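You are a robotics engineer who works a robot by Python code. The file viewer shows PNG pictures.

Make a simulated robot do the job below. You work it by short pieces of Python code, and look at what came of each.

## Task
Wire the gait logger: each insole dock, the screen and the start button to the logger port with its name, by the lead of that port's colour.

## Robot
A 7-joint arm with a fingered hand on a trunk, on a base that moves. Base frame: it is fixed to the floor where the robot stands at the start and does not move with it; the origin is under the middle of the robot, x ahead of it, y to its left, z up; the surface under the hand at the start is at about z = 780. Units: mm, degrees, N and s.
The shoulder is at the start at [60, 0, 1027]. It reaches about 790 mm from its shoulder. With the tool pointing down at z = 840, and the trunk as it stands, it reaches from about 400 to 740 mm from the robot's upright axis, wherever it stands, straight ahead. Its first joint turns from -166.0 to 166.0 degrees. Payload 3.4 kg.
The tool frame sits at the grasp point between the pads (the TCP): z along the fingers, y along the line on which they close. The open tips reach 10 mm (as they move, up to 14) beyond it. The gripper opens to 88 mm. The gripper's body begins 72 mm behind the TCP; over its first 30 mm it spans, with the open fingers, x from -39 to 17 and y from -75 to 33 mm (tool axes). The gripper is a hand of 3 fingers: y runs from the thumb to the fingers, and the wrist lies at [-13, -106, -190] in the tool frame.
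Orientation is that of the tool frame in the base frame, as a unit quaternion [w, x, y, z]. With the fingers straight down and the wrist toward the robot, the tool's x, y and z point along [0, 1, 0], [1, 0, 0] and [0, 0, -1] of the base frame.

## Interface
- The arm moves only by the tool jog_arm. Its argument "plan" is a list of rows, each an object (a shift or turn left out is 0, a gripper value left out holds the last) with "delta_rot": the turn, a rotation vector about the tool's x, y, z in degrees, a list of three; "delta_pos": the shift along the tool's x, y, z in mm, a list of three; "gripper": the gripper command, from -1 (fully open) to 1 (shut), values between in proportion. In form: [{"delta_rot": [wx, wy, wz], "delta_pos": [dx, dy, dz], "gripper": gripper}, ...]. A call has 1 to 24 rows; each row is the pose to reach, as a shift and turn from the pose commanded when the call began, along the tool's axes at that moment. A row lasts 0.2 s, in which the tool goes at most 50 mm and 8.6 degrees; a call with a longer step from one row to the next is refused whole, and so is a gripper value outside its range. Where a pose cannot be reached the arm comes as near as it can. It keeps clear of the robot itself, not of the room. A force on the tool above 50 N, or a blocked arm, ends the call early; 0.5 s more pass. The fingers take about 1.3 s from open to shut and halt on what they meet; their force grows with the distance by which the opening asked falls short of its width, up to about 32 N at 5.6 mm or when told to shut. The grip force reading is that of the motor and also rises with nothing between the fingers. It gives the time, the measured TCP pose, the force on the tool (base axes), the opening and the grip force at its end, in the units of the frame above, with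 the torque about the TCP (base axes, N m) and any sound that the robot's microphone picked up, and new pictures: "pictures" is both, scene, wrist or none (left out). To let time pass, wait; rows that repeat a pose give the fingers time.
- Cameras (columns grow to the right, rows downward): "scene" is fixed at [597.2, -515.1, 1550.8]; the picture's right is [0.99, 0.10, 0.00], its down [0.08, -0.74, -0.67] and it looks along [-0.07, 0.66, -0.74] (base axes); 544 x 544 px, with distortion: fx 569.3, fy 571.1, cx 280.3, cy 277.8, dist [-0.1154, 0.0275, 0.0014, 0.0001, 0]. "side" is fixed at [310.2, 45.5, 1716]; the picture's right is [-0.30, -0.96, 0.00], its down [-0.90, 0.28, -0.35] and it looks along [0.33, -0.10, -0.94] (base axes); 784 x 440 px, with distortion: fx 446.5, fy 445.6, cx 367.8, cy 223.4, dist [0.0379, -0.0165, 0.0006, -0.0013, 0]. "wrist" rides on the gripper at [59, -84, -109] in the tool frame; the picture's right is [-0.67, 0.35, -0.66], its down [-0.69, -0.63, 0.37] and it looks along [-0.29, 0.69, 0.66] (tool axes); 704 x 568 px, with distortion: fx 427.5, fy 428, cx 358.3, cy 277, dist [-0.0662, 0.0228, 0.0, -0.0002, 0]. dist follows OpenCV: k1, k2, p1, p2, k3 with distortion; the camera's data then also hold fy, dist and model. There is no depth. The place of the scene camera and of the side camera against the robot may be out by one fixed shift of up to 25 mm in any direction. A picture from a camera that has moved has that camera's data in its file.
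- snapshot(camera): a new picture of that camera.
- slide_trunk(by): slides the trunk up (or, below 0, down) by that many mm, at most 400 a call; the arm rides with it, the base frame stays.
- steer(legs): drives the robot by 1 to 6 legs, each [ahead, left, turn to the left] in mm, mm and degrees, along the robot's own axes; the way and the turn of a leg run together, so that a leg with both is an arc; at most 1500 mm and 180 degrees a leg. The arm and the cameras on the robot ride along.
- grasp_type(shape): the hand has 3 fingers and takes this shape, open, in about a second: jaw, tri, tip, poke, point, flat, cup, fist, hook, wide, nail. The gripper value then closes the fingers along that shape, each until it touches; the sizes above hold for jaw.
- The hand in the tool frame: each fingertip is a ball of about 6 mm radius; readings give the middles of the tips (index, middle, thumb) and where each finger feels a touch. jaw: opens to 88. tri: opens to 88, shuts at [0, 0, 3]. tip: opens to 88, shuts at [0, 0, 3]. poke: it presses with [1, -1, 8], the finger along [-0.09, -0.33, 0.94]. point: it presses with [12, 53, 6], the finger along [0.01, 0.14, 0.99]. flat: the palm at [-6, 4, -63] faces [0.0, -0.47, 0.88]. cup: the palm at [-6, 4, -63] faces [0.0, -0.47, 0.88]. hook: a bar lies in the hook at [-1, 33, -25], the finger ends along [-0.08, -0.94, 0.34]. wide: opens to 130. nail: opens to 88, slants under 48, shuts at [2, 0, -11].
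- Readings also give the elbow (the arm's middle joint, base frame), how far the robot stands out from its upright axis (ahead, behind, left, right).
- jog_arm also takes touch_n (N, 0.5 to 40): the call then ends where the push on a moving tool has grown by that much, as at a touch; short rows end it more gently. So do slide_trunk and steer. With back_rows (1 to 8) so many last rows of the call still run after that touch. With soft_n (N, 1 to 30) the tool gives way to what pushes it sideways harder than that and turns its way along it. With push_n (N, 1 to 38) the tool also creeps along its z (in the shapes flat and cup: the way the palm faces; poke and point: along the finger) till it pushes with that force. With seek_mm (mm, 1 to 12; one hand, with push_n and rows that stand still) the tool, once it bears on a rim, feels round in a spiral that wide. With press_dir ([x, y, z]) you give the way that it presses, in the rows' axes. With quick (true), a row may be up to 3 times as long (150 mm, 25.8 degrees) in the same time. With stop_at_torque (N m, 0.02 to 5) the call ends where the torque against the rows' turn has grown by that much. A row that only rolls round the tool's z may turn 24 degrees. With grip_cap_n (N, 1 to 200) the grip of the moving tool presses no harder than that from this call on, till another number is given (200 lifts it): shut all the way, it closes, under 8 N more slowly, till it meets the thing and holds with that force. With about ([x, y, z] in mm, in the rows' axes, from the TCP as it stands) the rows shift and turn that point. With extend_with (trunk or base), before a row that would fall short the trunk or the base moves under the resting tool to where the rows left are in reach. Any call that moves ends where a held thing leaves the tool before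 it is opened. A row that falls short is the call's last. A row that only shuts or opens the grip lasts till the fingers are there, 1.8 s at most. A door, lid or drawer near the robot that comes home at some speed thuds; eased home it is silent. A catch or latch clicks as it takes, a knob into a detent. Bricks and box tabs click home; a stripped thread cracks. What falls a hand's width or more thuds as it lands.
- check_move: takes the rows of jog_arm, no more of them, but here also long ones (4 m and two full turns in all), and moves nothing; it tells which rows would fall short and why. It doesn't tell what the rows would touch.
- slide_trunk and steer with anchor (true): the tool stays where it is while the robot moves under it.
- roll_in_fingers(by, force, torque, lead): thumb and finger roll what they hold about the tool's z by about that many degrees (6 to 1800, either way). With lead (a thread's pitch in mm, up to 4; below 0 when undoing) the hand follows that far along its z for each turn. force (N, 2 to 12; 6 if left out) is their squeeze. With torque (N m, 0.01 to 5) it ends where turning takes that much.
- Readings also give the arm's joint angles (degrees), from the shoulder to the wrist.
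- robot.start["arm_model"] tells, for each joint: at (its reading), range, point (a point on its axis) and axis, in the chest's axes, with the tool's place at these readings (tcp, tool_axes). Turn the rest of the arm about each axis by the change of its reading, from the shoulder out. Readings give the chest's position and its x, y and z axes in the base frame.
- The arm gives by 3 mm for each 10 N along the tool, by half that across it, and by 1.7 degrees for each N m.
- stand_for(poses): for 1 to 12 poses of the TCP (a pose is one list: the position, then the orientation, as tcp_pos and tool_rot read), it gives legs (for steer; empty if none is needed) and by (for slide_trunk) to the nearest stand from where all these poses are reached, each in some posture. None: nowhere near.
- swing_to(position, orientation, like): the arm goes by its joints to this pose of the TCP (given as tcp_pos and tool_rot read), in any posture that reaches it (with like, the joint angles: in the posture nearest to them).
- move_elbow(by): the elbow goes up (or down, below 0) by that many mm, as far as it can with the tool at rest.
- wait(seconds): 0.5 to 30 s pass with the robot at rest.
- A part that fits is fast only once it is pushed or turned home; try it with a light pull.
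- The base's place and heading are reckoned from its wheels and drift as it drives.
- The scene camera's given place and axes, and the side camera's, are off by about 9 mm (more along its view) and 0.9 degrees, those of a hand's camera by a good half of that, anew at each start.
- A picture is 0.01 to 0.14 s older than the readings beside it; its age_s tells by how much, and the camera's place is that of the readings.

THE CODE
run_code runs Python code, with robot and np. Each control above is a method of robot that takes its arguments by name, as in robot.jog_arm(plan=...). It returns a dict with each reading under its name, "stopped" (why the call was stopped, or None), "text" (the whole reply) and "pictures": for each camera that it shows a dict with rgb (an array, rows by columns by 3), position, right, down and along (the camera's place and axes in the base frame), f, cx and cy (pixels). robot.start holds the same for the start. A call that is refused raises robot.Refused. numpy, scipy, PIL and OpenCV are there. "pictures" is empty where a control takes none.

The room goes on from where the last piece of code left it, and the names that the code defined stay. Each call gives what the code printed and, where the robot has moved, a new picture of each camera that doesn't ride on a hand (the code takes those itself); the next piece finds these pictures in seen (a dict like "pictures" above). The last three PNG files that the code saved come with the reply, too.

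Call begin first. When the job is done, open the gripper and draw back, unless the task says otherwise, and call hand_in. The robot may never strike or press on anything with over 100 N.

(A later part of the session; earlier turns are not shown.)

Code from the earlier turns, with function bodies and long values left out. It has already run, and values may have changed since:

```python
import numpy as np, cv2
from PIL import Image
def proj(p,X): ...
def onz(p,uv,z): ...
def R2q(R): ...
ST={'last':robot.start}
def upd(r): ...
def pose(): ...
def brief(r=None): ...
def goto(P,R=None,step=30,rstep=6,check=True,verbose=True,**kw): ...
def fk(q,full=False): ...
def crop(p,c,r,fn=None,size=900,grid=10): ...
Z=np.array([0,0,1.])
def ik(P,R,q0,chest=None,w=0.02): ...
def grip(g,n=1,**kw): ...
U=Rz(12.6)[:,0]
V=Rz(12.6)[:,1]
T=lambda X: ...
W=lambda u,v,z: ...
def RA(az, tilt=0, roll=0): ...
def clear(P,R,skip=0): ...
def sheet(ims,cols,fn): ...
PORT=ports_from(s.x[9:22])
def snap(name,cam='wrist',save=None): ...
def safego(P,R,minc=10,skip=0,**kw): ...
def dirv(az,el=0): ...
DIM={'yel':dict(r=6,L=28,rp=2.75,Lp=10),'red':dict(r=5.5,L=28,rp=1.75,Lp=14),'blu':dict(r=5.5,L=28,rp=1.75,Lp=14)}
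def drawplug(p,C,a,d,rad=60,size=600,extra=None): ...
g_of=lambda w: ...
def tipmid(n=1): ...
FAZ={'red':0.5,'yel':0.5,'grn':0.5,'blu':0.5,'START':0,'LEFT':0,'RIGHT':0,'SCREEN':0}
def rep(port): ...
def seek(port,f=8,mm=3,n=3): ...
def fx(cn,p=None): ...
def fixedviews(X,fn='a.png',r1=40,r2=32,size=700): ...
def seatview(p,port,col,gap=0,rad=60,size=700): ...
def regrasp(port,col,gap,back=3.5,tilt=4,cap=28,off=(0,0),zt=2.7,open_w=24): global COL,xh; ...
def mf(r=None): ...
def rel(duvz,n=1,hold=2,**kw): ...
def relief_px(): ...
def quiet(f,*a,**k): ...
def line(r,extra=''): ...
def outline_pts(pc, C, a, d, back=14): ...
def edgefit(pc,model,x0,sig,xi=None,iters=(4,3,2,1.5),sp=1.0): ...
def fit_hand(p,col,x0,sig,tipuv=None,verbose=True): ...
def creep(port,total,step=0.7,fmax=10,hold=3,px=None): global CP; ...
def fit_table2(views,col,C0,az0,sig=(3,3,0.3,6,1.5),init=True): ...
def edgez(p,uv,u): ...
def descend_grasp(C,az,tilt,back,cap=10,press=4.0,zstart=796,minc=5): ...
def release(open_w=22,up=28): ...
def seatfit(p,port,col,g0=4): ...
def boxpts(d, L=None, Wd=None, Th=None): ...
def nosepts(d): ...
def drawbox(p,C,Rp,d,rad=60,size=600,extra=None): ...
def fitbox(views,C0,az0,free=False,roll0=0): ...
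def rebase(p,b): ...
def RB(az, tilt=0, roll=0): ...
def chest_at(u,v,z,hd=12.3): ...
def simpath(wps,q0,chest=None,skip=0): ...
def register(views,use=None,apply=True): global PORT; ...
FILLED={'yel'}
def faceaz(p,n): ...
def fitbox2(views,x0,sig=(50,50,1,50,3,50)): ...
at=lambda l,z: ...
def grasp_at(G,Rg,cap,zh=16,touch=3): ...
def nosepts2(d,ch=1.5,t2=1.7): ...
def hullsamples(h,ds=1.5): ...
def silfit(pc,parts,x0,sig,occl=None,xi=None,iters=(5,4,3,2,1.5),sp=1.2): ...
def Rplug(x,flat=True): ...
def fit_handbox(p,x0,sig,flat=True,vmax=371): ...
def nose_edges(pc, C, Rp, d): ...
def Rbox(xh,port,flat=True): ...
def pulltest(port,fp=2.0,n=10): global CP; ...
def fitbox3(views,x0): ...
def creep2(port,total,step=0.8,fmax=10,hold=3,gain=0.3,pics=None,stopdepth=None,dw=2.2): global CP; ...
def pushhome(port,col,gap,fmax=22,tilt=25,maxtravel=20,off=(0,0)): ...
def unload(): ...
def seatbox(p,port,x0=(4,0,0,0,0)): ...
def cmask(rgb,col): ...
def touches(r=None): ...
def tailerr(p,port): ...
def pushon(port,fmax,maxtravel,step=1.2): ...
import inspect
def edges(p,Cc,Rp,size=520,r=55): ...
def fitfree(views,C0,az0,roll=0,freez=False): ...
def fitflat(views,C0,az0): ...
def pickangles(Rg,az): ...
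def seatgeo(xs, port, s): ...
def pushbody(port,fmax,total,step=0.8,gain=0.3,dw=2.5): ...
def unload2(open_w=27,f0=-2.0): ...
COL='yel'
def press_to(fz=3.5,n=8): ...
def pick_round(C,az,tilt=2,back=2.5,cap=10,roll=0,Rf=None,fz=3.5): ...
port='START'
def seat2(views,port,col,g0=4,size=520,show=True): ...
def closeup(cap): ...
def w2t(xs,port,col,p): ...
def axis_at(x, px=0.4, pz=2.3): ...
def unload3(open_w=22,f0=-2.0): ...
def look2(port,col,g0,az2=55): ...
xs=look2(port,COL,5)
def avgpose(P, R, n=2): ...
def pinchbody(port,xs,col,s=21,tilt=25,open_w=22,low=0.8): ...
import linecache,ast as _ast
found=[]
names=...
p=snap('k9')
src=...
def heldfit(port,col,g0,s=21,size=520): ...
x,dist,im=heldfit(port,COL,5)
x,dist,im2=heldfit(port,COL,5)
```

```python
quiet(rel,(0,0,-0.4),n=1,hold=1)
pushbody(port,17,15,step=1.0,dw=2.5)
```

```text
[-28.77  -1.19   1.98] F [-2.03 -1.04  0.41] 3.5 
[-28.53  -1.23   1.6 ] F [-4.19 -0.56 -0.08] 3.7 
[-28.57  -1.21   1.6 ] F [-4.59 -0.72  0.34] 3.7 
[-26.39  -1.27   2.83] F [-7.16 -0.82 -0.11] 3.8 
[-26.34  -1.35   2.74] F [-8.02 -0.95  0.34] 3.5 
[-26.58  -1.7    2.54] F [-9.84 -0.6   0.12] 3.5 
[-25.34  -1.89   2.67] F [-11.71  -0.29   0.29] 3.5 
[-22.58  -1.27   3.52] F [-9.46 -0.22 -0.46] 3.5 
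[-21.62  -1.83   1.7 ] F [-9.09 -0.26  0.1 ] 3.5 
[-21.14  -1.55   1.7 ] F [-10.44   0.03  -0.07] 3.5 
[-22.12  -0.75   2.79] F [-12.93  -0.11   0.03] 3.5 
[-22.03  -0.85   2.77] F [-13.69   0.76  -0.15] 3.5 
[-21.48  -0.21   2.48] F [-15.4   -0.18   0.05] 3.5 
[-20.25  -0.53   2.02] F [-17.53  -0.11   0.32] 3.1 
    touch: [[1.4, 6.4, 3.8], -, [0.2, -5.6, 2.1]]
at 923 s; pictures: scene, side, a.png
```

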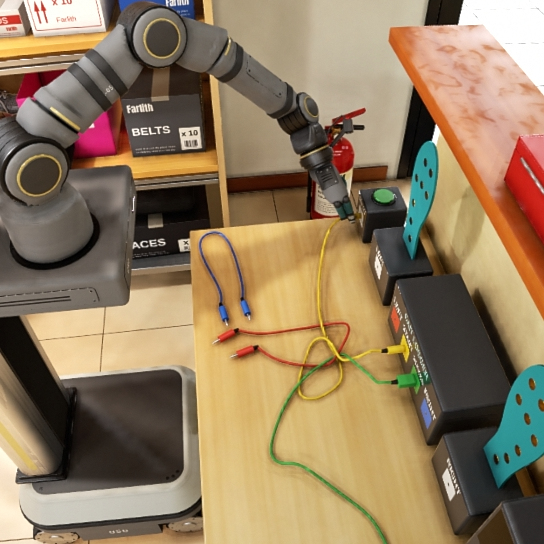

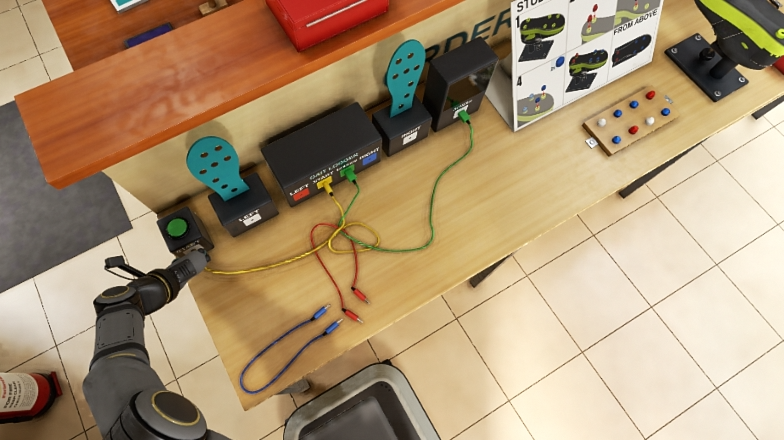

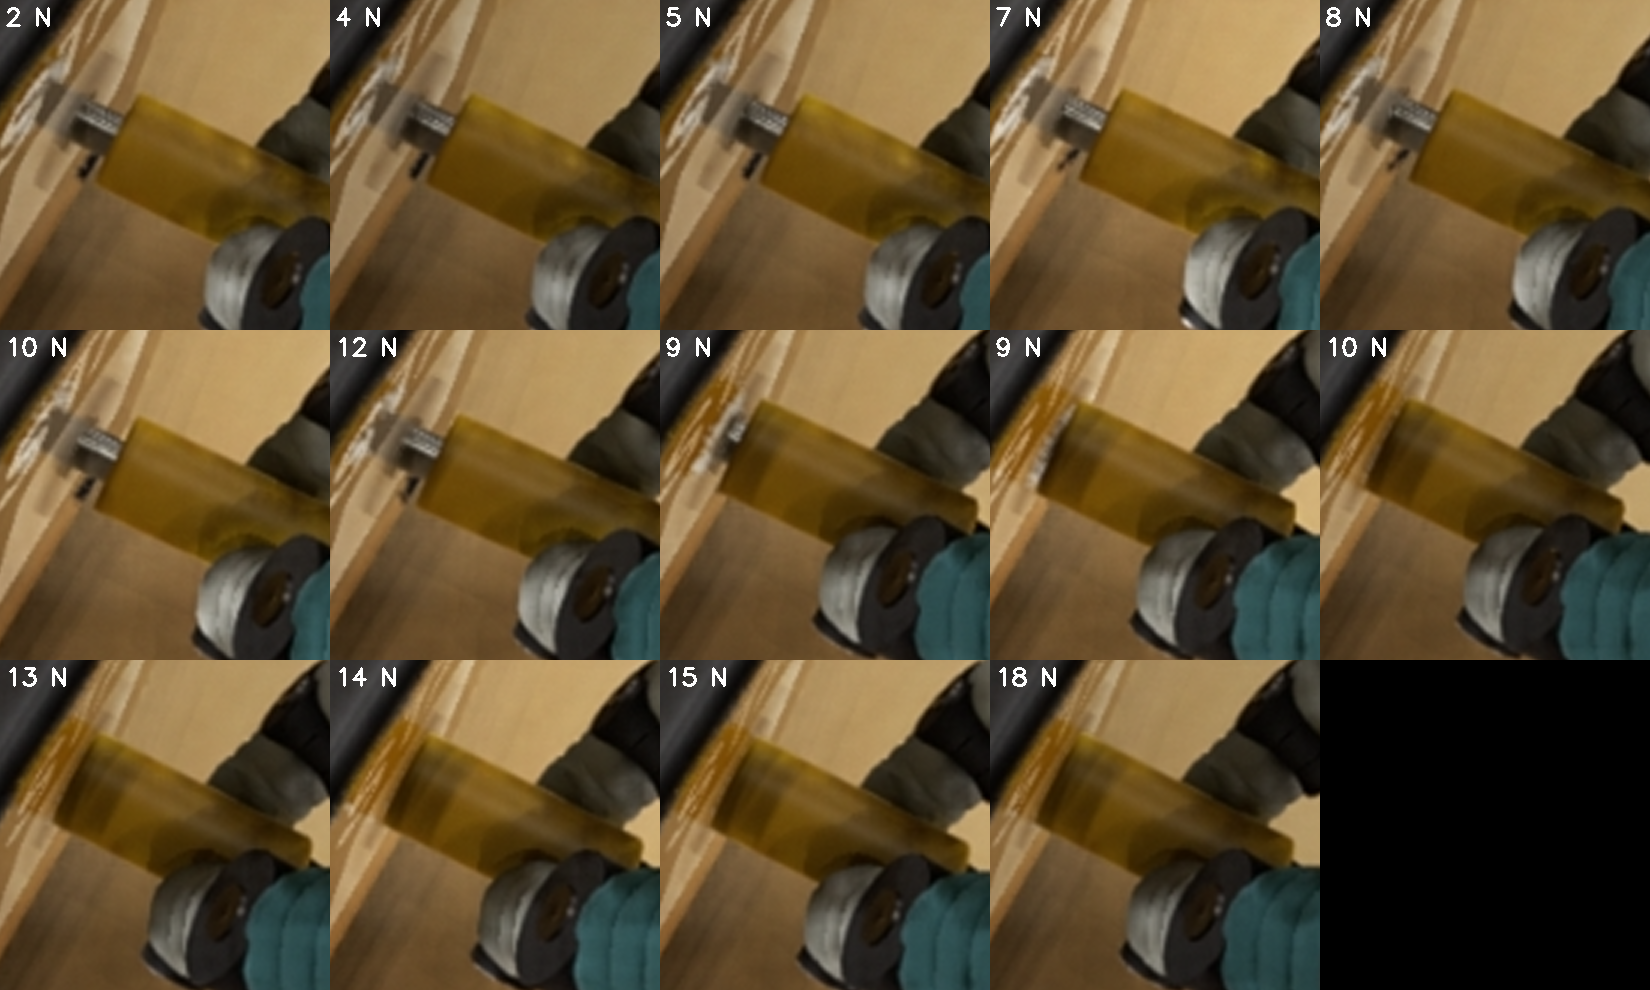

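```python
unload3();rel((-6,0,28),n=4,hold=0)
xs=look2(port,COL,0.5);FILLED.add('START')
safego(W(600,100,930),RA(30,15),verbose=False)
upd(robot.grasp_type(shape='jaw'));grip(g_of(28),n=2,grip_cap_n=10);brief()
a=fx('scene');b=fx('side');X=W(520,-30,785)
sheet([crop(a,proj(a,X),100,None,size=850,grid=20),crop(b,proj(b,X),90,None,size=850,grid=20)],2,'b.png')
```

```text
F [-1.4   0.63  0.32]
grip 0.5 w 23.3 ff 0.1 [[-0.3, 16.7, 2.4], [-6.8, -1.9, -39.6], [0.4, -17.9, 1.6]] F [0.3, -0.7, 0.0] 
[-6  0 28] tcp [699.64 161.77 854.6 ] F [-0.88  0.2   0.2 ] T [ 0.01 -0.01  0.01] w 23.3 
START gap -0.2 mouth [-0.02 -0.28] yaw -0.9 pitch -1.7 cost 1.2
grip 0.36 w 28.5 ff 0.0 [[5.3, 19.9, 4.3], [-9.4, 20.1, 3.9], [-0.4, -20.8, 1.5]] F [-0.4, 0.5, -0.9] 
t 938.5 tcp [563.2, 229.2, 929.5] F [-0.4, 0.5, -0.9] T [0.0, 0.01, 0.02] w 28.5 ff 0.0 q [-86.8, 57.6, -84.5, 126.6, 55.6, 28.2, 38.6]
at 938 s; pictures: scene, side, a.png, b.png
```

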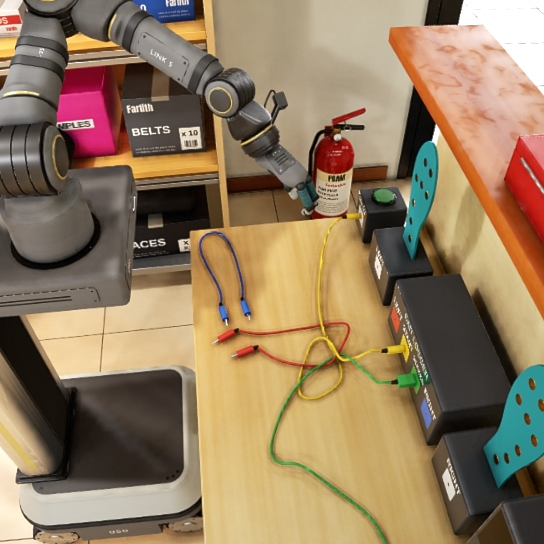

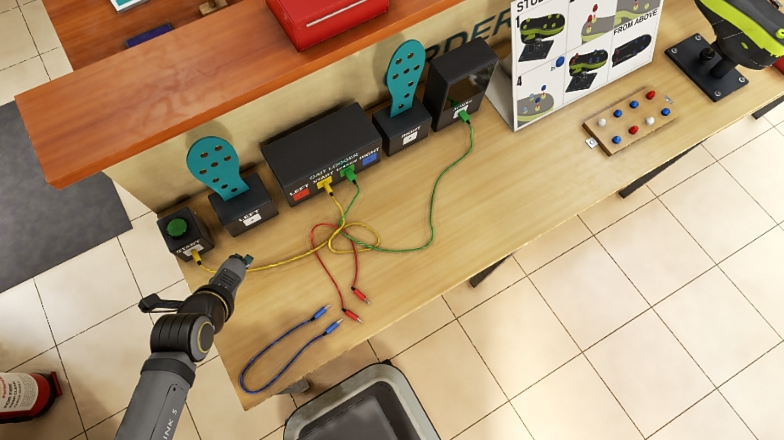

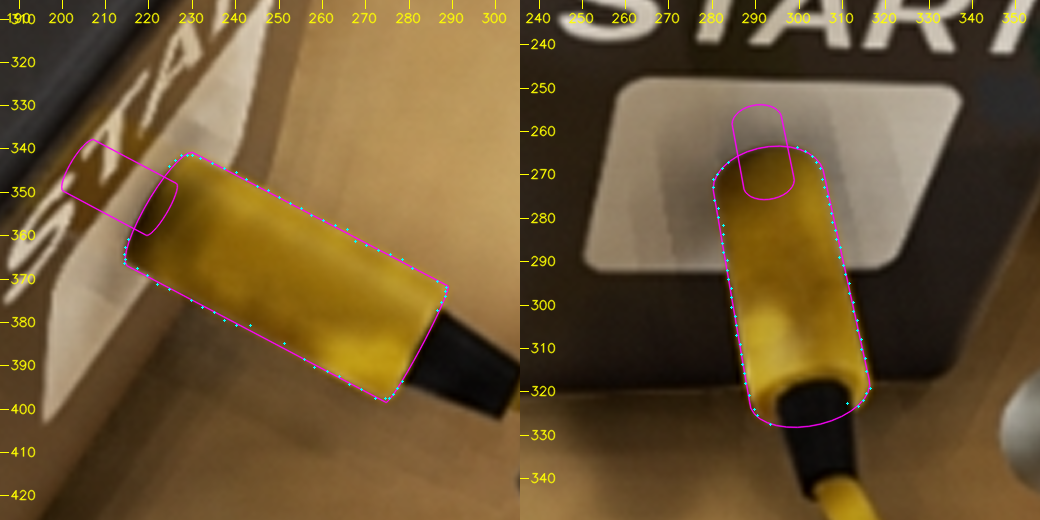

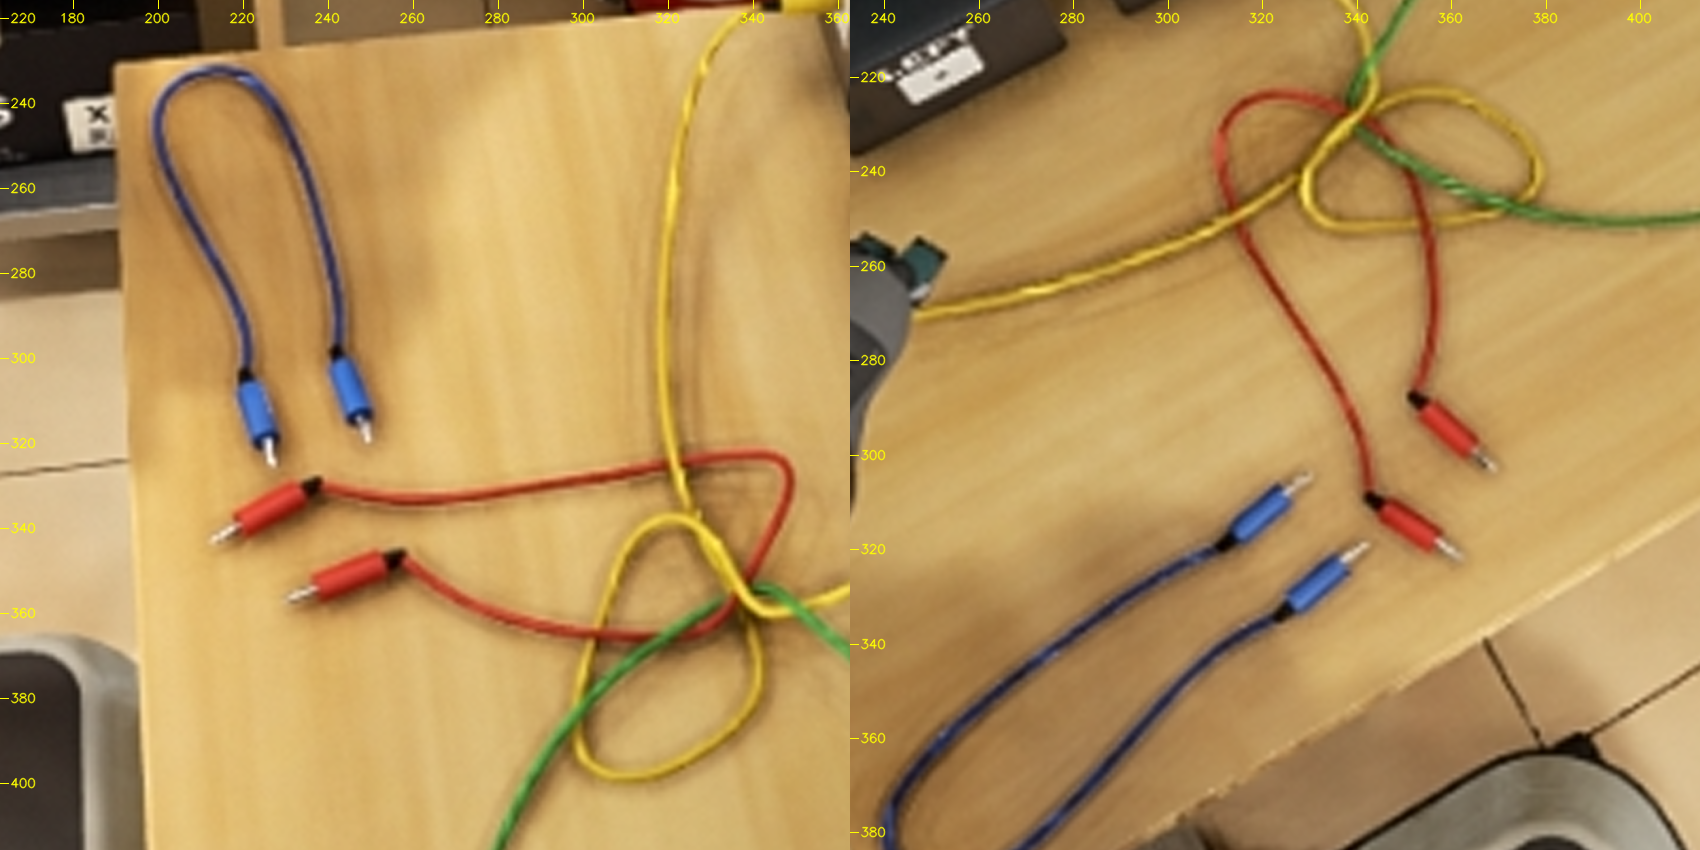

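```python
r2=onz(a,np.array([226.5,335.5]),786);r2t=onz(a,np.array([212.5,343.5]),786)
r1=onz(a,np.array([244.5,351.]),786);r1t=onz(a,np.array([230,357.5]),786)
azof=lambda A,B:np.degrees(np.arctan2(*T(B-A)[1::-1]))
print(T(r2),azof(r2,r2t),T(r1),azof(r1,r1t))
for bv,cz in((78,1090),(-20,1090),(-20,1140),(-90,1120)):
    print('--- base',bv,cz);ch=chest_at(125,bv,cz)
    simpath([(np.r_[r2[:2],790],RA(210,2)),(np.r_[r2[:2],850],RA(210,2)),(W(510,-15,860),RA(160,2)),(W(570,15,860),RA(105,2)),(W(610,30,850),RA(50,2)),(W(650,30,835),RA(0,2)),(W(712,30,829),RA(0,2)),(W(708,-88,829),RA(0,3,18))],[-20,40,0,110,-150,-70,40],ch,skip=3)
```

```text
[454.5  -64.07 786.  ] -150.77774944341732 [481.84 -98.51 786.  ] -158.05312677340947
--- base 78 1090
start [  19.92   51.29  -15.47  100.26 -152.02  -68.48    7.32] 0.0
[454.5  -64.07 850.  ] [  18.25   41.27  -17.53  103.66 -154.68  -74.57    9.91] 0.0 (np.float64(33.4), 'table', 4) elbow z 1264
[510. -15. 860.] [  17.24   33.54  -16.98  114.97 -125.4   -59.78   37.7 ] 0.0 (np.float64(88.4), 'table', 4) elbow z 1289
[570.  15. 860.] [  9.72  24.93 -10.98 129.33 -78.02 -26.1   51.01] 0.0 (np.float64(97.4), 'table', 4) elbow z 1312
[610.  30. 850.] [-43.6   40.17 -45.29 123.16  -0.16  -0.03  52.93] 0.0 (np.float64(80.7), 'Ldock', 3) elbow z 1274
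[650.  30. 835.] [-46.74  66.79 -54.89  89.91  17.08  46.97  91.25] 0.0 (np.float64(55.2), 'counter', 12) elbow z 1175
[712.  30. 829.] [-35.65  75.42 -53.39  66.6   17.46  56.85  92.63] 0.0 (np.float64(-0.1), 'Ldock', 3) elbow z 1136
[708. -88. 829.] [ -9.96  67.62 -42.34  66.    26.3   50.4   67.34] 0.0 (np.float64(-16.6), 'Lins', 13) elbow z 1166
--- base -20 1090
start [   9.37   45.41  -11.44  112.19 -145.41  -60.19   13.18] 0.0
[454.5  -64.07 850.  ] [   7.53   34.35  -13.66  115.64 -148.84  -66.7    17.57] 0.0 (np.float64(33.4), 'table', 4) elbow z 1286
[510. -15. 860.] [   6.63   27.05  -11.73  125.62 -117.13  -49.16   41.34] 0.0 (np.float64(88.4), 'table', 4) elbow z 1307
[570.  15. 860.] [ -7.6   22.3   -9.48 133.9  -50.92 -18.51  39.39] 0.0 (np.float64(97.4), 'table', 4) elbow z 1318
[610.  30. 850.] [-65.65  47.99 -53.02 119.19  15.49  10.48  55.13] 0.0 (np.float64(80.7), 'Ldock', 3) elbow z 1249
[650.  30. 835.] [-58.05  73.69 -60.25  82.15  25.67  59.36  96.34] 0.0 (np.float64(55.2), 'counter', 12) elbow z 1147
[712.  30. 829.] [-44.    81.79 -59.59  56.63  25.5   68.94  98.79] 0.0 (np.float64(-0.1), 'Ldock', 3) elbow z 1110
[708. -88. 829.] [-27.18  69.02 -50.96  72.12  34.94  53.2   72.74] 0.0 (np.float64(-16.6), 'Lins', 13) elbow z 1163
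--- base -20 1140
start [  11.72   54.96   -8.74  107.41 -143.9   -55.49   10.92] 0.0
[454.5  -64.07 850.  ] [   9.92   43.39  -10.88  112.94 -146.63  -60.89   14.34] 0.0 (np.float64(33.4), 'table', 4) elbow z 1306
[510. -15. 860.] [  12.16   36.77   -5.79  123.15 -111.81  -44.37   32.89] 0.0 (np.float64(88.4), 'table', 4) elbow z 1328
[570.  15. 860.] [ -4.01  33.37  -5.66 131.27 -34.66 -24.44  22.26] 0.0 (np.float64(97.4), 'table', 4) elbow z 1339
[610.  30. 850.] [-62.66  57.41 -48.37 116.46  39.3    6.02  37.58] 0.0 (np.float64(80.7), 'Ldock', 3) elbow z 1262
[650.  30. 835.] [-59.61  86.75 -65.76  78.69  40.58  60.12  92.64] 0.0 (np.float64(55.2), 'counter', 12) elbow z 1141
[712.  30. 829.] [-43.94  93.04 -67.79  51.38  38.65  69.46  98.26] 0.0 (np.float64(-0.1), 'Ldock', 3) elbow z 1114
[708. -88. 829.] [-29.38  80.79 -57.97  69.04  49.65  53.35  68.77] 0.0 (np.float64(-16.6), 'Lins', 13) elbow z 1164
--- base -90 1120
start [   3.56   49.03   -5.56  113.97 -139.03  -52.06   16.52] 0.0
[454.5  -64.07 850.  ] [   1.73   37.16   -7.65  118.74 -142.31  -58.     21.47] 0.0 (np.float64(33.4), 'table', 4) elbow z 1307
[510. -15. 860.] [   2.96   30.91   -2.39  127.79 -105.51  -38.94   38.16] 0.0 (np.float64(88.4), 'table', 4) elbow z 1326
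[570.  15. 860.] [-23.1   29.85 -11.13 131.16 -22.1  -19.12  24.01] 0.0 (np.float64(97.4), 'table', 4) elbow z 1329
[610.  30. 850.] [-76.04  61.69 -55.61 110.83  32.99  18.58  53.62] 0.0 (np.float64(80.7), 'Ldock', 3) elbow z 1227
[650.  30. 835.] [-61.89  84.75 -64.83  69.59  35.6   69.07 101.55] 0.0 (np.float64(55.2), 'counter', 12) elbow z 1130
[712.  30. 829.] [-42.31  92.82 -66.05  35.56  34.29  80.69 107.64] 0.0 (np.float64(-0.1), 'Ldock', 3) elbow z 1094
[708. -88. 829.] [-37.3   77.49 -57.39  69.92  45.21  56.61  77.48] 0.0 (np.float64(-16.6), 'Lins', 13) elbow z 1159
at 938 s; pictures: none, as the robot has not moved
```

```python
def jointcheck(qa,qb,n=20):
    r=ST['last'];c=np.array(r['chest position']);A=np.array(r['chest axes']).T;best=(1e9,);zs=[];us=[]
    for s in np.linspace(0,1,n+1):
        p,Rt=fk(np.array(qa)*(1-s)+np.array(qb)*s);P=c+A@p;cl=clear(P,A@Rt);zs.append(P[2]);us.append(T(P)[0])
        if cl[0]<best[0]:best=cl
    print('min clear',best,'z',round(min(zs)),round(max(zs)),'u',round(min(us)),round(max(us)));return best[0]
def swing(P,R,like,minc=40):
    q,e=ik(P,R,like);print('target q',q,round(e,1))
    if jointcheck(ST['last']['joint angles'],q)<minc: raise RuntimeError('swing clearance')
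    r=upd(robot.swing_to(position=P.tolist(),orientation=[float(v) for v in R2q(R)],like=[float(v) for v in q]));brief(r);return r
safego(W(540,60,950),RA(40,10),verbose=False);brief()
swing(W(500,-40,920),RA(185,5),[18,30,-16,110,-140,-68,25])
```

```text
t 939.7 tcp [514.4, 175.8, 950.4] F [0.0, 0.0, -0.2] T [-0.01, 0.02, -0.02] w 29.7 ff 0.1 q [-97.1, 44.0, -98.4, 140.4, 51.4, 22.7, 17.1]  
target q [  16.8    31.21  -18.08  101.14 -145.69  -81.26   36.47] 0.0
min clear (np.float64(52.9), 'logger', 1) z 896 956 u 500 673
t 944.4 tcp [496.8, 70.5, 920.6] F [-0.1, 0.3, -0.4] T [-0.03, 0.0, 0.0] w 29.7 ff 0.2 q [15.7, 31.3, -19.4, 101.3, -145.2, -81.4, 36.0]
at 944 s; pictures: scene, side
```

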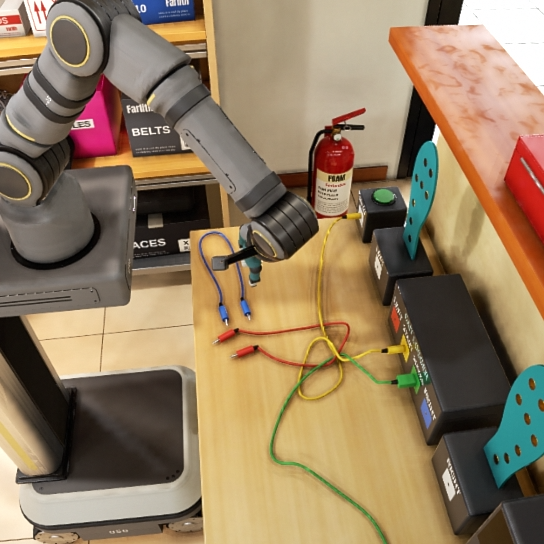

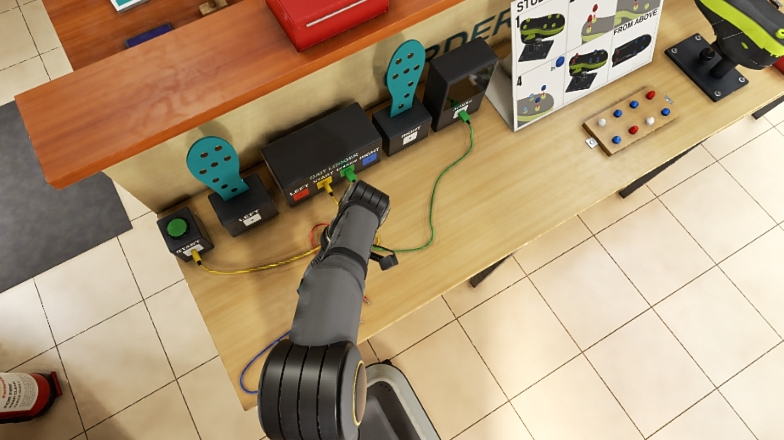

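```python
COL='red'
safego(np.r_[r2[:2],850]-dirv(209)*30,RA(195,5),verbose=False);p1=snap('v1',save='b.png')
safego(np.r_[r2[:2],825]-dirv(209)*22,RA(209,3),verbose=False);p2=snap('v2');brief()
C,az,ims=fit_table2([p1,p2],'red',r2,209);sheet([cv2.resize(i,(800,800)) for i in ims],2,'a.png');print(T(C),az)
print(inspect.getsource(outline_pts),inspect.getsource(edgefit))
```

```text
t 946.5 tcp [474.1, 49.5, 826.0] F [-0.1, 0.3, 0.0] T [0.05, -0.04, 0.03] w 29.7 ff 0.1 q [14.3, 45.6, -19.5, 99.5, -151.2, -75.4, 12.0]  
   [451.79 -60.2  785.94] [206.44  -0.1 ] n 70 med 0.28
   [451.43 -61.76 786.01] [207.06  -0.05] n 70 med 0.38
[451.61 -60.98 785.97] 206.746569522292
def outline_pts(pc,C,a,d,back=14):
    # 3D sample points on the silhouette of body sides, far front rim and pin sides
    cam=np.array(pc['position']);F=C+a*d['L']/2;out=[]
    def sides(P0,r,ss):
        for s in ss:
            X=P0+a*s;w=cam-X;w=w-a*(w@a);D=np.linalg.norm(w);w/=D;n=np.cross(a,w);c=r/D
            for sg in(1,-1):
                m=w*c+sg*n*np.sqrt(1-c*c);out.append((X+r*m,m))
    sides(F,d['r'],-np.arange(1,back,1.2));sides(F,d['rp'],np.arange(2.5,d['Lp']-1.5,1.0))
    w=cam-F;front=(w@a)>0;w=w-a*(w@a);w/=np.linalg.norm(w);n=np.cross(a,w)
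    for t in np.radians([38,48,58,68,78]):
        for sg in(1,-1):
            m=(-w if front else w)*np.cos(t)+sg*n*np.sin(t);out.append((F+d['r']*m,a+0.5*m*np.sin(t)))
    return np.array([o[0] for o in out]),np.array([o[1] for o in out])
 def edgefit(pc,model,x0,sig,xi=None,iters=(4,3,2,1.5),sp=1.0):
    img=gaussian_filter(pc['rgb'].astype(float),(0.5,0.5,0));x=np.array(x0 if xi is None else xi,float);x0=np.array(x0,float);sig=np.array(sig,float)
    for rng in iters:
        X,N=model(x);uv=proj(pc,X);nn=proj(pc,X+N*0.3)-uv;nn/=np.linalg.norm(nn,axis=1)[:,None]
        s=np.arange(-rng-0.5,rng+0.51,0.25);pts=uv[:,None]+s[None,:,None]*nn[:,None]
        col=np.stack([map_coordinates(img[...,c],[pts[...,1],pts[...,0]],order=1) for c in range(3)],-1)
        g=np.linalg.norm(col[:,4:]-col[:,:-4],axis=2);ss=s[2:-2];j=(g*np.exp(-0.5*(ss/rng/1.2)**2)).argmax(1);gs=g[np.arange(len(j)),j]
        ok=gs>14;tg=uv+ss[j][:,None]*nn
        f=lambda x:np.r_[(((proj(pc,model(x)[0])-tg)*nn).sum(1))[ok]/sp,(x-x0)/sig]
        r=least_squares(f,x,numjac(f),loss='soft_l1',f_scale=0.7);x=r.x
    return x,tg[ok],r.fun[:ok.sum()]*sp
at 947 s; pictures: scene, side, b.png, a.png
```

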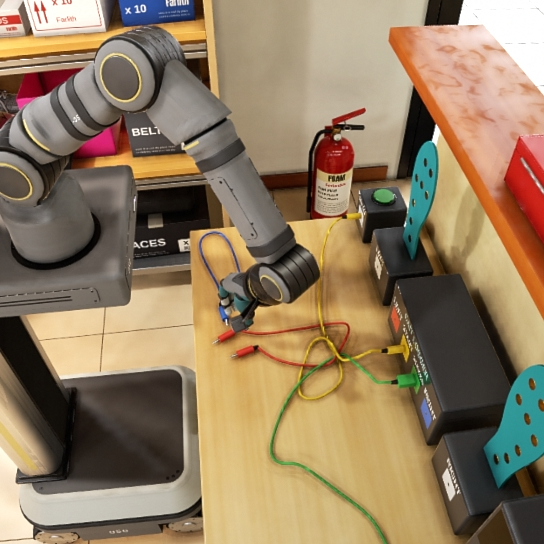

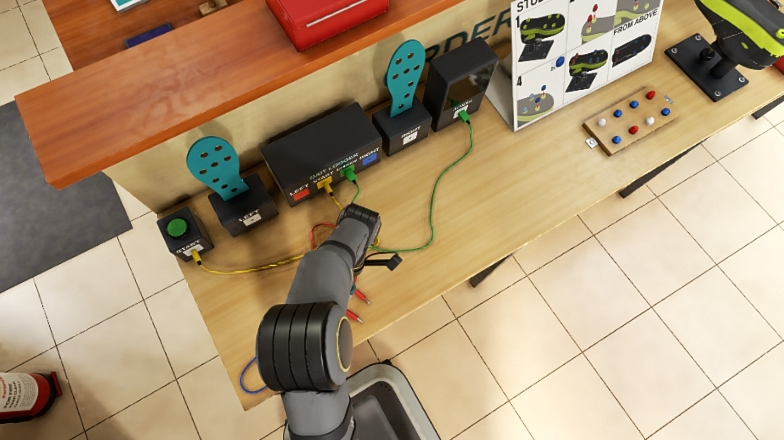

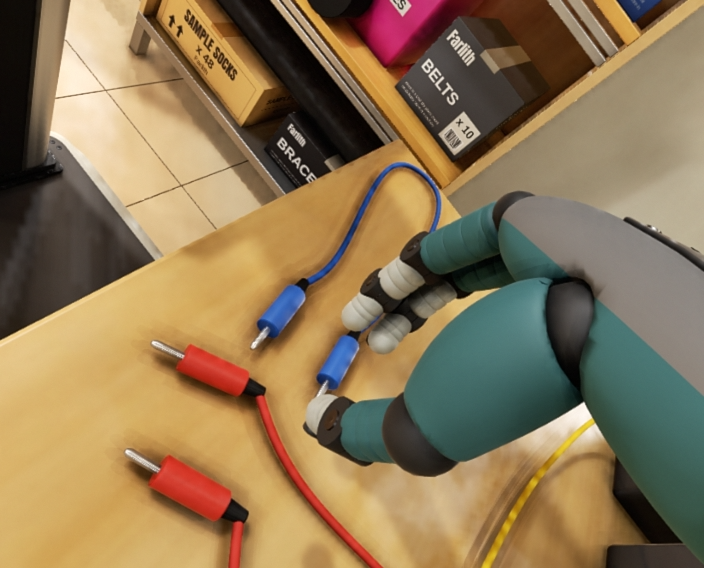

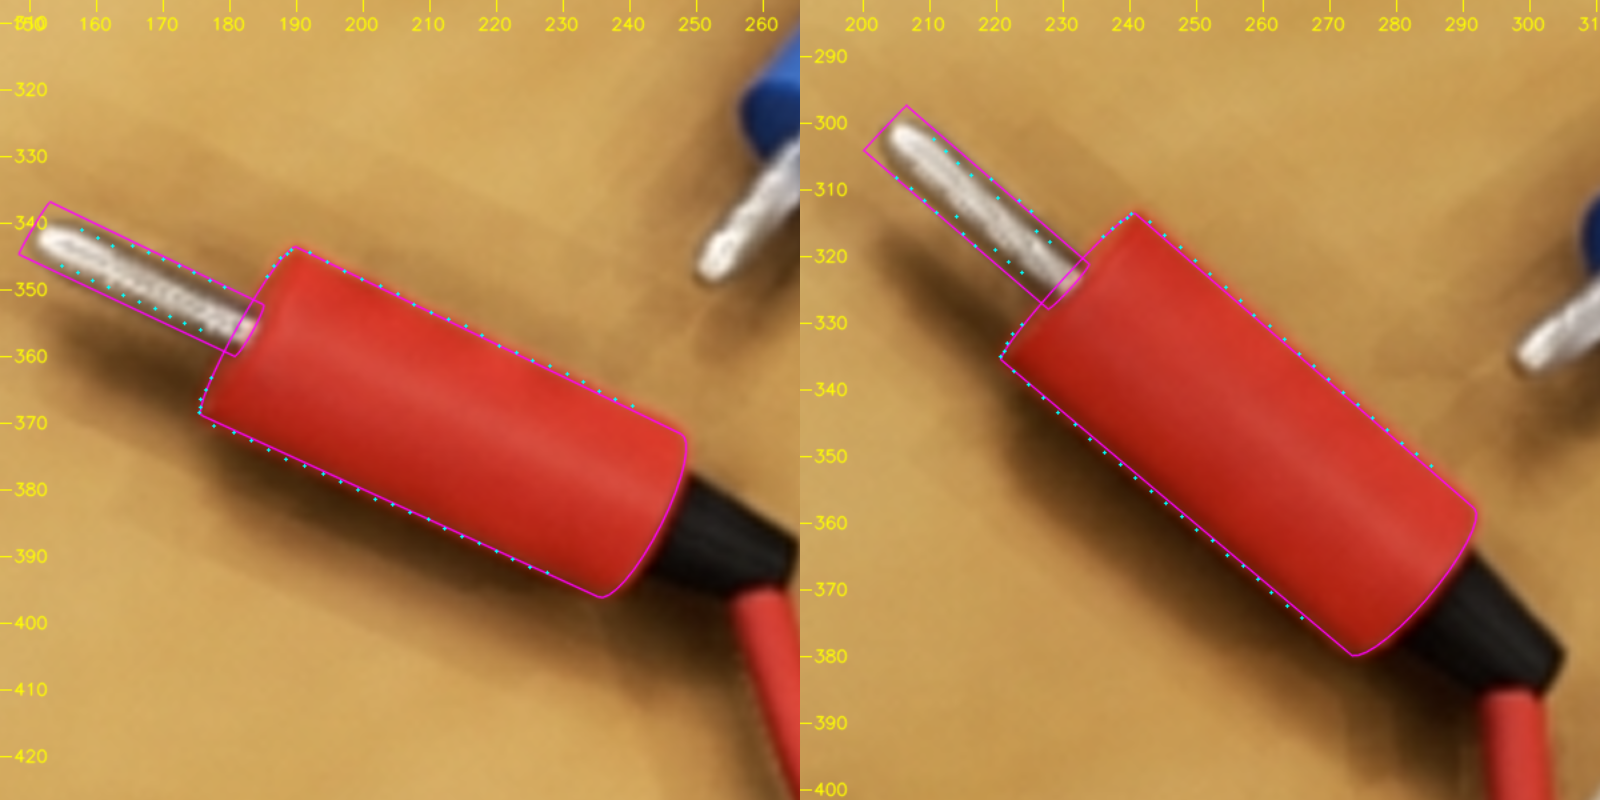

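```python
for c in('red','blu'): DIM[c]['r']=6.0
bt=onz(p1,np.array([251.5,347.5]),786);print('blue tip',T(bt))
C,az,ims=fit_table2([p1,p2],'red',C,az,init=False)
Rg=RA(az,2);G=C-dirv(az)*2.5
for f in([5,17,3],[-9,17.5,3]): print(np.linalg.norm((G+Rg@np.array(f)-bt)[:2]))
grip(g_of(22),n=2,grip_cap_n=10)
def pick_round(C,az,tilt=2,back=2.5,cap=10,roll=0,fz=3.5):
    a=dirv(az);Rg=RA(az,tilt,roll);G=C-a*back
    c=clear(np.r_[G[:2],790],Rg,skip=3);print('clear',c)
    if c[0]<5: raise RuntimeError('clearance')
    goto(np.r_[G[:2],815],Rg,verbose=False);goto(np.r_[G[:2],801],Rg,verbose=False)
    e=(snap('g')['tcp']+np.array(ST['last']['tcp_pos']))/2-G;e[2]=0;print('xy err',T(e))
    if np.linalg.norm(e)>1.0: upd(robot.jog_arm(plan=[dict(delta_pos=(Rg.T@(-0.7*e)).tolist())]*2))
    r=upd(robot.jog_arm(plan=[dict(delta_pos=(Rg.T@(-Z*0.7*i)).tolist()) for i in range(1,22)],touch_n=2.5));print('z',r['tcp_pos'][2],bool(r['stopped']))
    if r['tcp_pos'][2]>793.5: raise RuntimeError('touched early')
    press_to(fz)
    return closeup(cap)
r=pick_round(C,az)
def handfit(col,x0=None,sig=(3,.35,1.5,1.5,3),size=700):
    p=snap('h');TM.append(tipmid());x0=np.array([2.5,0,4.2,0,2]) if x0 is None else np.array(x0);x0[1]=np.mean(TM[-4:])
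    x,im=fit_hand(p,col,x0,sig);print('w',ST['last']['gripper_width'],touches());return x,cv2.resize(im,(size,size))
TM=[]
xh,im0=handfit(COL)
rel((0,0,8),n=4,hold=1);rel((3,0,22),n=4,hold=1)
xh,im=handfit(COL);sheet([im0,im],2,'a.png')
```

```text
blue tip [454.78 -39.12 786.  ]
   [451.85 -60.21 786.1 ] [206.58  -0.12] n 69 med 0.34
   [451.51 -61.74 786.09] [207.01  -0.06] n 69 med 0.24
15.262558452040944
1.3740179795722074
grip 0.5 w 20.9 ff 0.0 [[5.4, 16.4, 3.4], [-9.4, 16.8, 4.8], [0.1, -16.6, 1.2]] F [0.0, -0.1, 1.2] 
clear (np.float64(27.4), 'table', 4)
xy err [-0.64 -0.79  0.  ]
z 793.0 True
z 791.2 F [ 0.3  -0.88  4.16]
    touch: [-, [-11.5, 20.4, 7.9], -]
grip 1 w 5.6 ff 10.3 [[4.9, 8.9, 4.2], [-9.2, 8.5, 2.5], [-0.1, -11.9, 2.7]] F [-0.3, -0.8, 1.0] 
    touch: [[4.6, 3.7, 4.5], [-9.3, 3.9, 2.8], [0.3, -8.0, 3.3]]
centre [ 1.23 -1.58  4.91] yaw,pitch [-0.26  4.37] tip [28.9  -1.71  7.03] n 50 med 0.38
w 5.6 [[4.6, 3.7, 4.5], [-9.3, 3.9, 2.8], [0.3, -8.0, 3.3]]
[0 0 8] tcp [454.45 -59.57 797.7 ] F [ 0.04  0.2  -0.7 ] T [-0.01  0.03  0.03] w 4.6 
    touch: [[3.9, 3.9, 5.5], [-9.6, 5.2, 3.3], [-0.6, -7.2, 4.1]]
[ 3  0 22] tcp [455.95 -59.29 819.3 ] F [-0.49  1.03 -0.8 ] T [-0.   -0.02 -0.02] w 4.6 
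    touch: [[4.0, 3.7, 5.2], [-10.1, 4.5, 2.5], [-0.1, -7.1, 4.2]]
centre [ 0.99 -1.38  5.28] yaw,pitch [-0.29  6.87] tip [28.54 -1.52  8.6 ] n 50 med 0.20
w 4.6 [[4.0, 3.7, 5.2], [-10.1, 4.5, 2.5], [-0.1, -7.1, 4.2]]
at 964 s; pictures: scene, side, a.png
```

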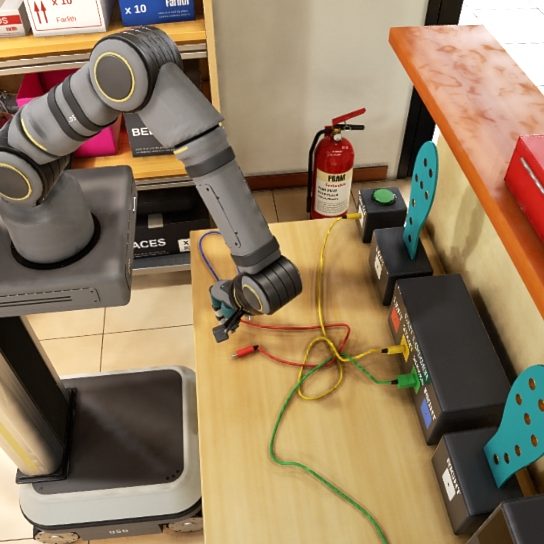

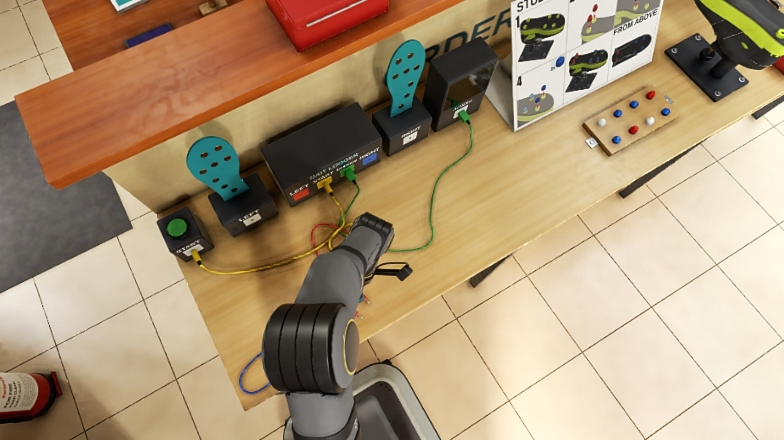

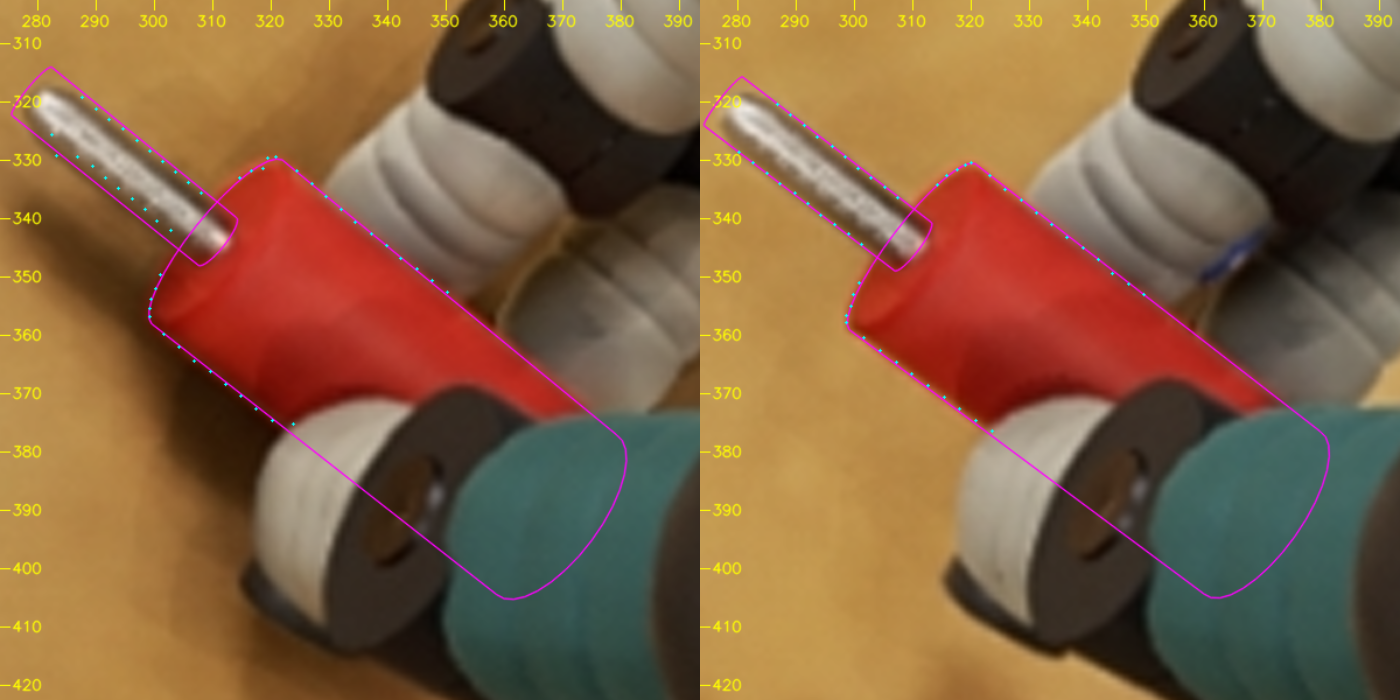

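```python
for P,R in [(W(490,-25,815),RA(170,5)),(W(530,20,812),RA(130,6)),(W(545,50,808),RA(105,6))]:
    r=safego(P,R,verbose=False,step=12,rstep=6);print(T(np.array(r['tcp_pos'])),mf(r),r['gripper_width'],r['joint angles'])
    if r['gripper_width']<2: raise RuntimeError('lost')
xh,im=handfit(COL,[1,0,5.3,0,6])
P,R=pose()
r=upd(robot.jog_arm(plan=[dict(delta_pos=(R.T@(-Z*1.0*i)).tolist()) for i in range(1,22)],touch_n=1.5));brief(r)
grip(g_of(26),n=2)
P,R=pose();C=P+R@xh[:3]
goto(P+Z*32-dirv(105)*20,RA(103,3),verbose=False,step=8);p2=snap('v2',save='b.png')
C,az,ims=fit_table2([p2],'red',C,105);sheet([im,cv2.resize(ims[0],(700,700))],2,'a.png')
```

```text
[491.86 -25.61 815.8 ] [-0.26  0.67 -0.5 ] 4.9 [15.4, 42.6, -20.8, 109.3, -128.2, -65.4, 30.7]
[528.88  19.91 811.4 ] [ 0.17 -0.14  0.  ] 4.9 [12.1, 35.2, -16.2, 124.3, -97.6, -45.1, 43.7]
[546.03  49.89 808.4 ] [-1.    1.04  0.3 ] 5.1 [6.8, 31.0, -10.9, 133.5, -61.8, -31.3, 38.0]
centre [ 1.54 -1.28  5.91] yaw,pitch [-0.21  8.51] tip [28.99 -1.38 10.01] n 46 med 0.56
w 5.1 [[5.1, 3.6, 3.8], [-9.1, 5.2, 2.5], [1.0, -7.2, 4.5]]
t 974.1 tcp [521.4, 167.0, 790.8] F [-0.2, 0.4, -0.3] T [-0.02, -0.01, -0.01] w 5.2 ff 10.1 q [6.4, 35.2, -11.0, 132.2, -57.7, -33.1, 34.1] STOP: stopped in row 20: the force on the tool changed by as much as was asked; the commanded pose now lies on the row's line, as far along as the tool got
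grip 0.41 w 27.3 ff 0.1 [[4.7, 19.0, 3.7], [-9.3, 19.3, 3.2], [0.1, -20.3, 1.8]] F [-0.6, -0.3, 0.1] 
   [542.39  50.76 786.15] [108.17  -0.51] n 70 med 0.35
at 977 s; pictures: scene, side, b.png, a.png
```

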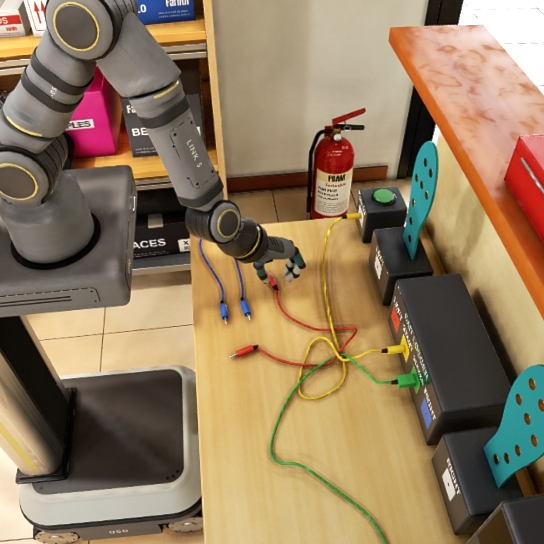

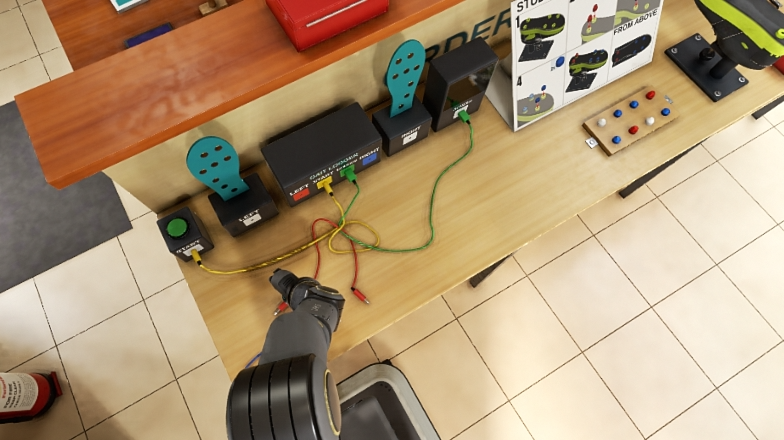

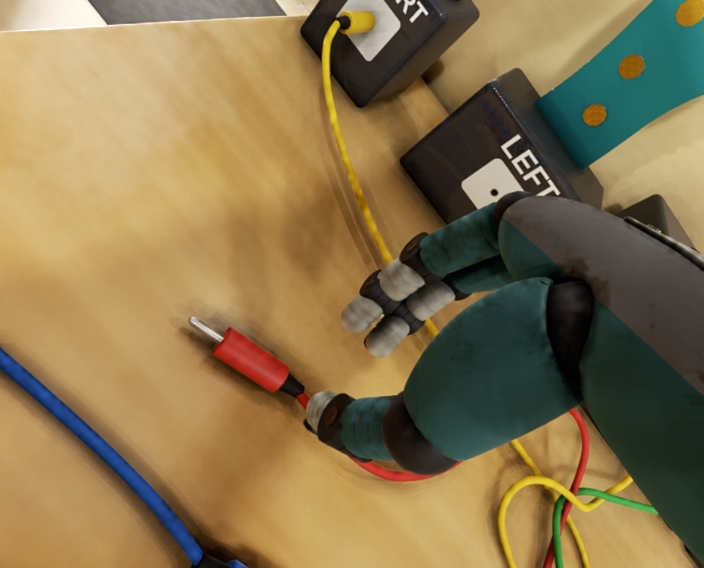

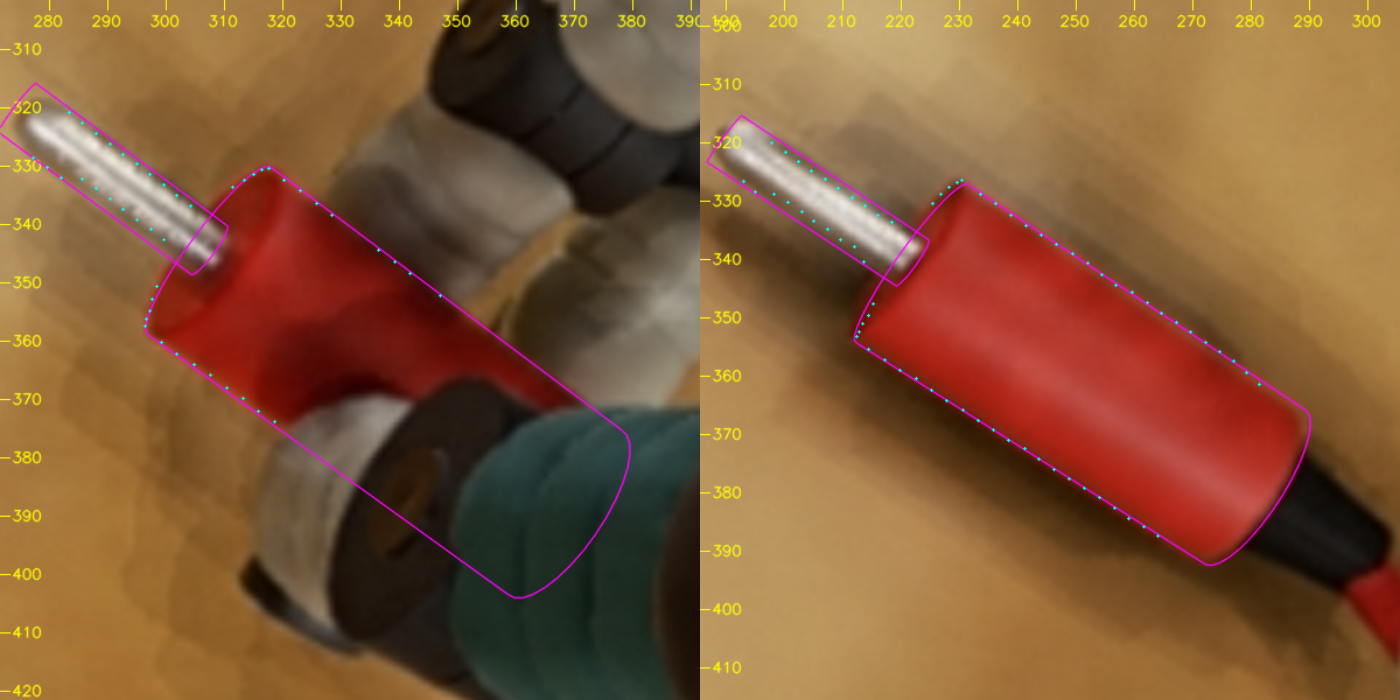

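```python
r=pick_round(C,az,tilt=1.5,back=3.2,roll=-1,fz=4.0)
TM=[];xh,im0=handfit(COL)
rel((0,0,8),n=4,hold=1);rel((0,0,22),n=4,hold=1)
xh,im=handfit(COL);sheet([im0,im],2,'a.png')
```

```text
clear (np.float64(28.1), 'table', 4)
xy err [-0.15 -0.45  0.  ]
z 790.2 True
z 789.4 F [1.82 0.93 5.06]
    touch: [-, [-12.0, 16.4, 10.1], [2.8, -25.4, 10.1]]
grip 1 w 27.2 ff 0.3 [[5.2, 18.6, 3.4], [-9.3, 19.1, 3.3], [0.0, -19.6, 2.5]] F [-0.6, -0.5, 5.5] 
grip 1 w 24.4 ff 0.1 [[5.2, 18.6, 3.4], [-9.3, 19.1, 3.3], [0.2, -18.6, 3.0]] F [-0.1, -1.0, 8.3] 
grip 1 w 27.1 ff 0.0 [[5.2, 18.6, 3.4], [-9.3, 19.1, 3.3], [0.2, -20.6, 1.7]] F [-1.1, -1.2, 5.5] 
grip 1 w 27.1 ff 0.0 [[5.2, 18.6, 3.4], [-9.3, 19.1, 3.3], [0.2, -20.6, 1.7]] F [-0.8, -1.1, 5.9] 
    touch: [-, -, [3.4, -21.9, 9.7]]
centre [ 2.45 -1.04  7.23] yaw,pitch [ 1.33 -0.21] tip [30.2  -0.4   7.13] n 47 med 0.48
w 27.1 [None, None, [3.4, -21.9, 9.7]]
[0 0 8] tcp [543.41  49.14 795.1 ] F [-0.42  0.4  -1.1 ] T [-0.02  0.01 -0.01] w 26.3 
[ 0  0 22] tcp [542.69  48.69 817.9 ] F [0.21 0.47 0.8 ] T [ 0.05 -0.02  0.  ] w 26.0 
numpy/_core/fromnumeric.py:3860: RuntimeWarning: Mean of empty slice.
  return _methods._mean(a, axis=axis, dtype=dtype,
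numpy/_core/_methods.py:144: RuntimeWarning: invalid value encountered in scalar divide
  ret = ret.dtype.type(ret / rcount)
centre [ 2.5  -0.68  4.2 ] yaw,pitch [0. 2.] tip [30.23 -0.68  5.17] n 0 med nan
w 26.0 [None, None, None]
at 998 s; pictures: scene, side, a.png
```

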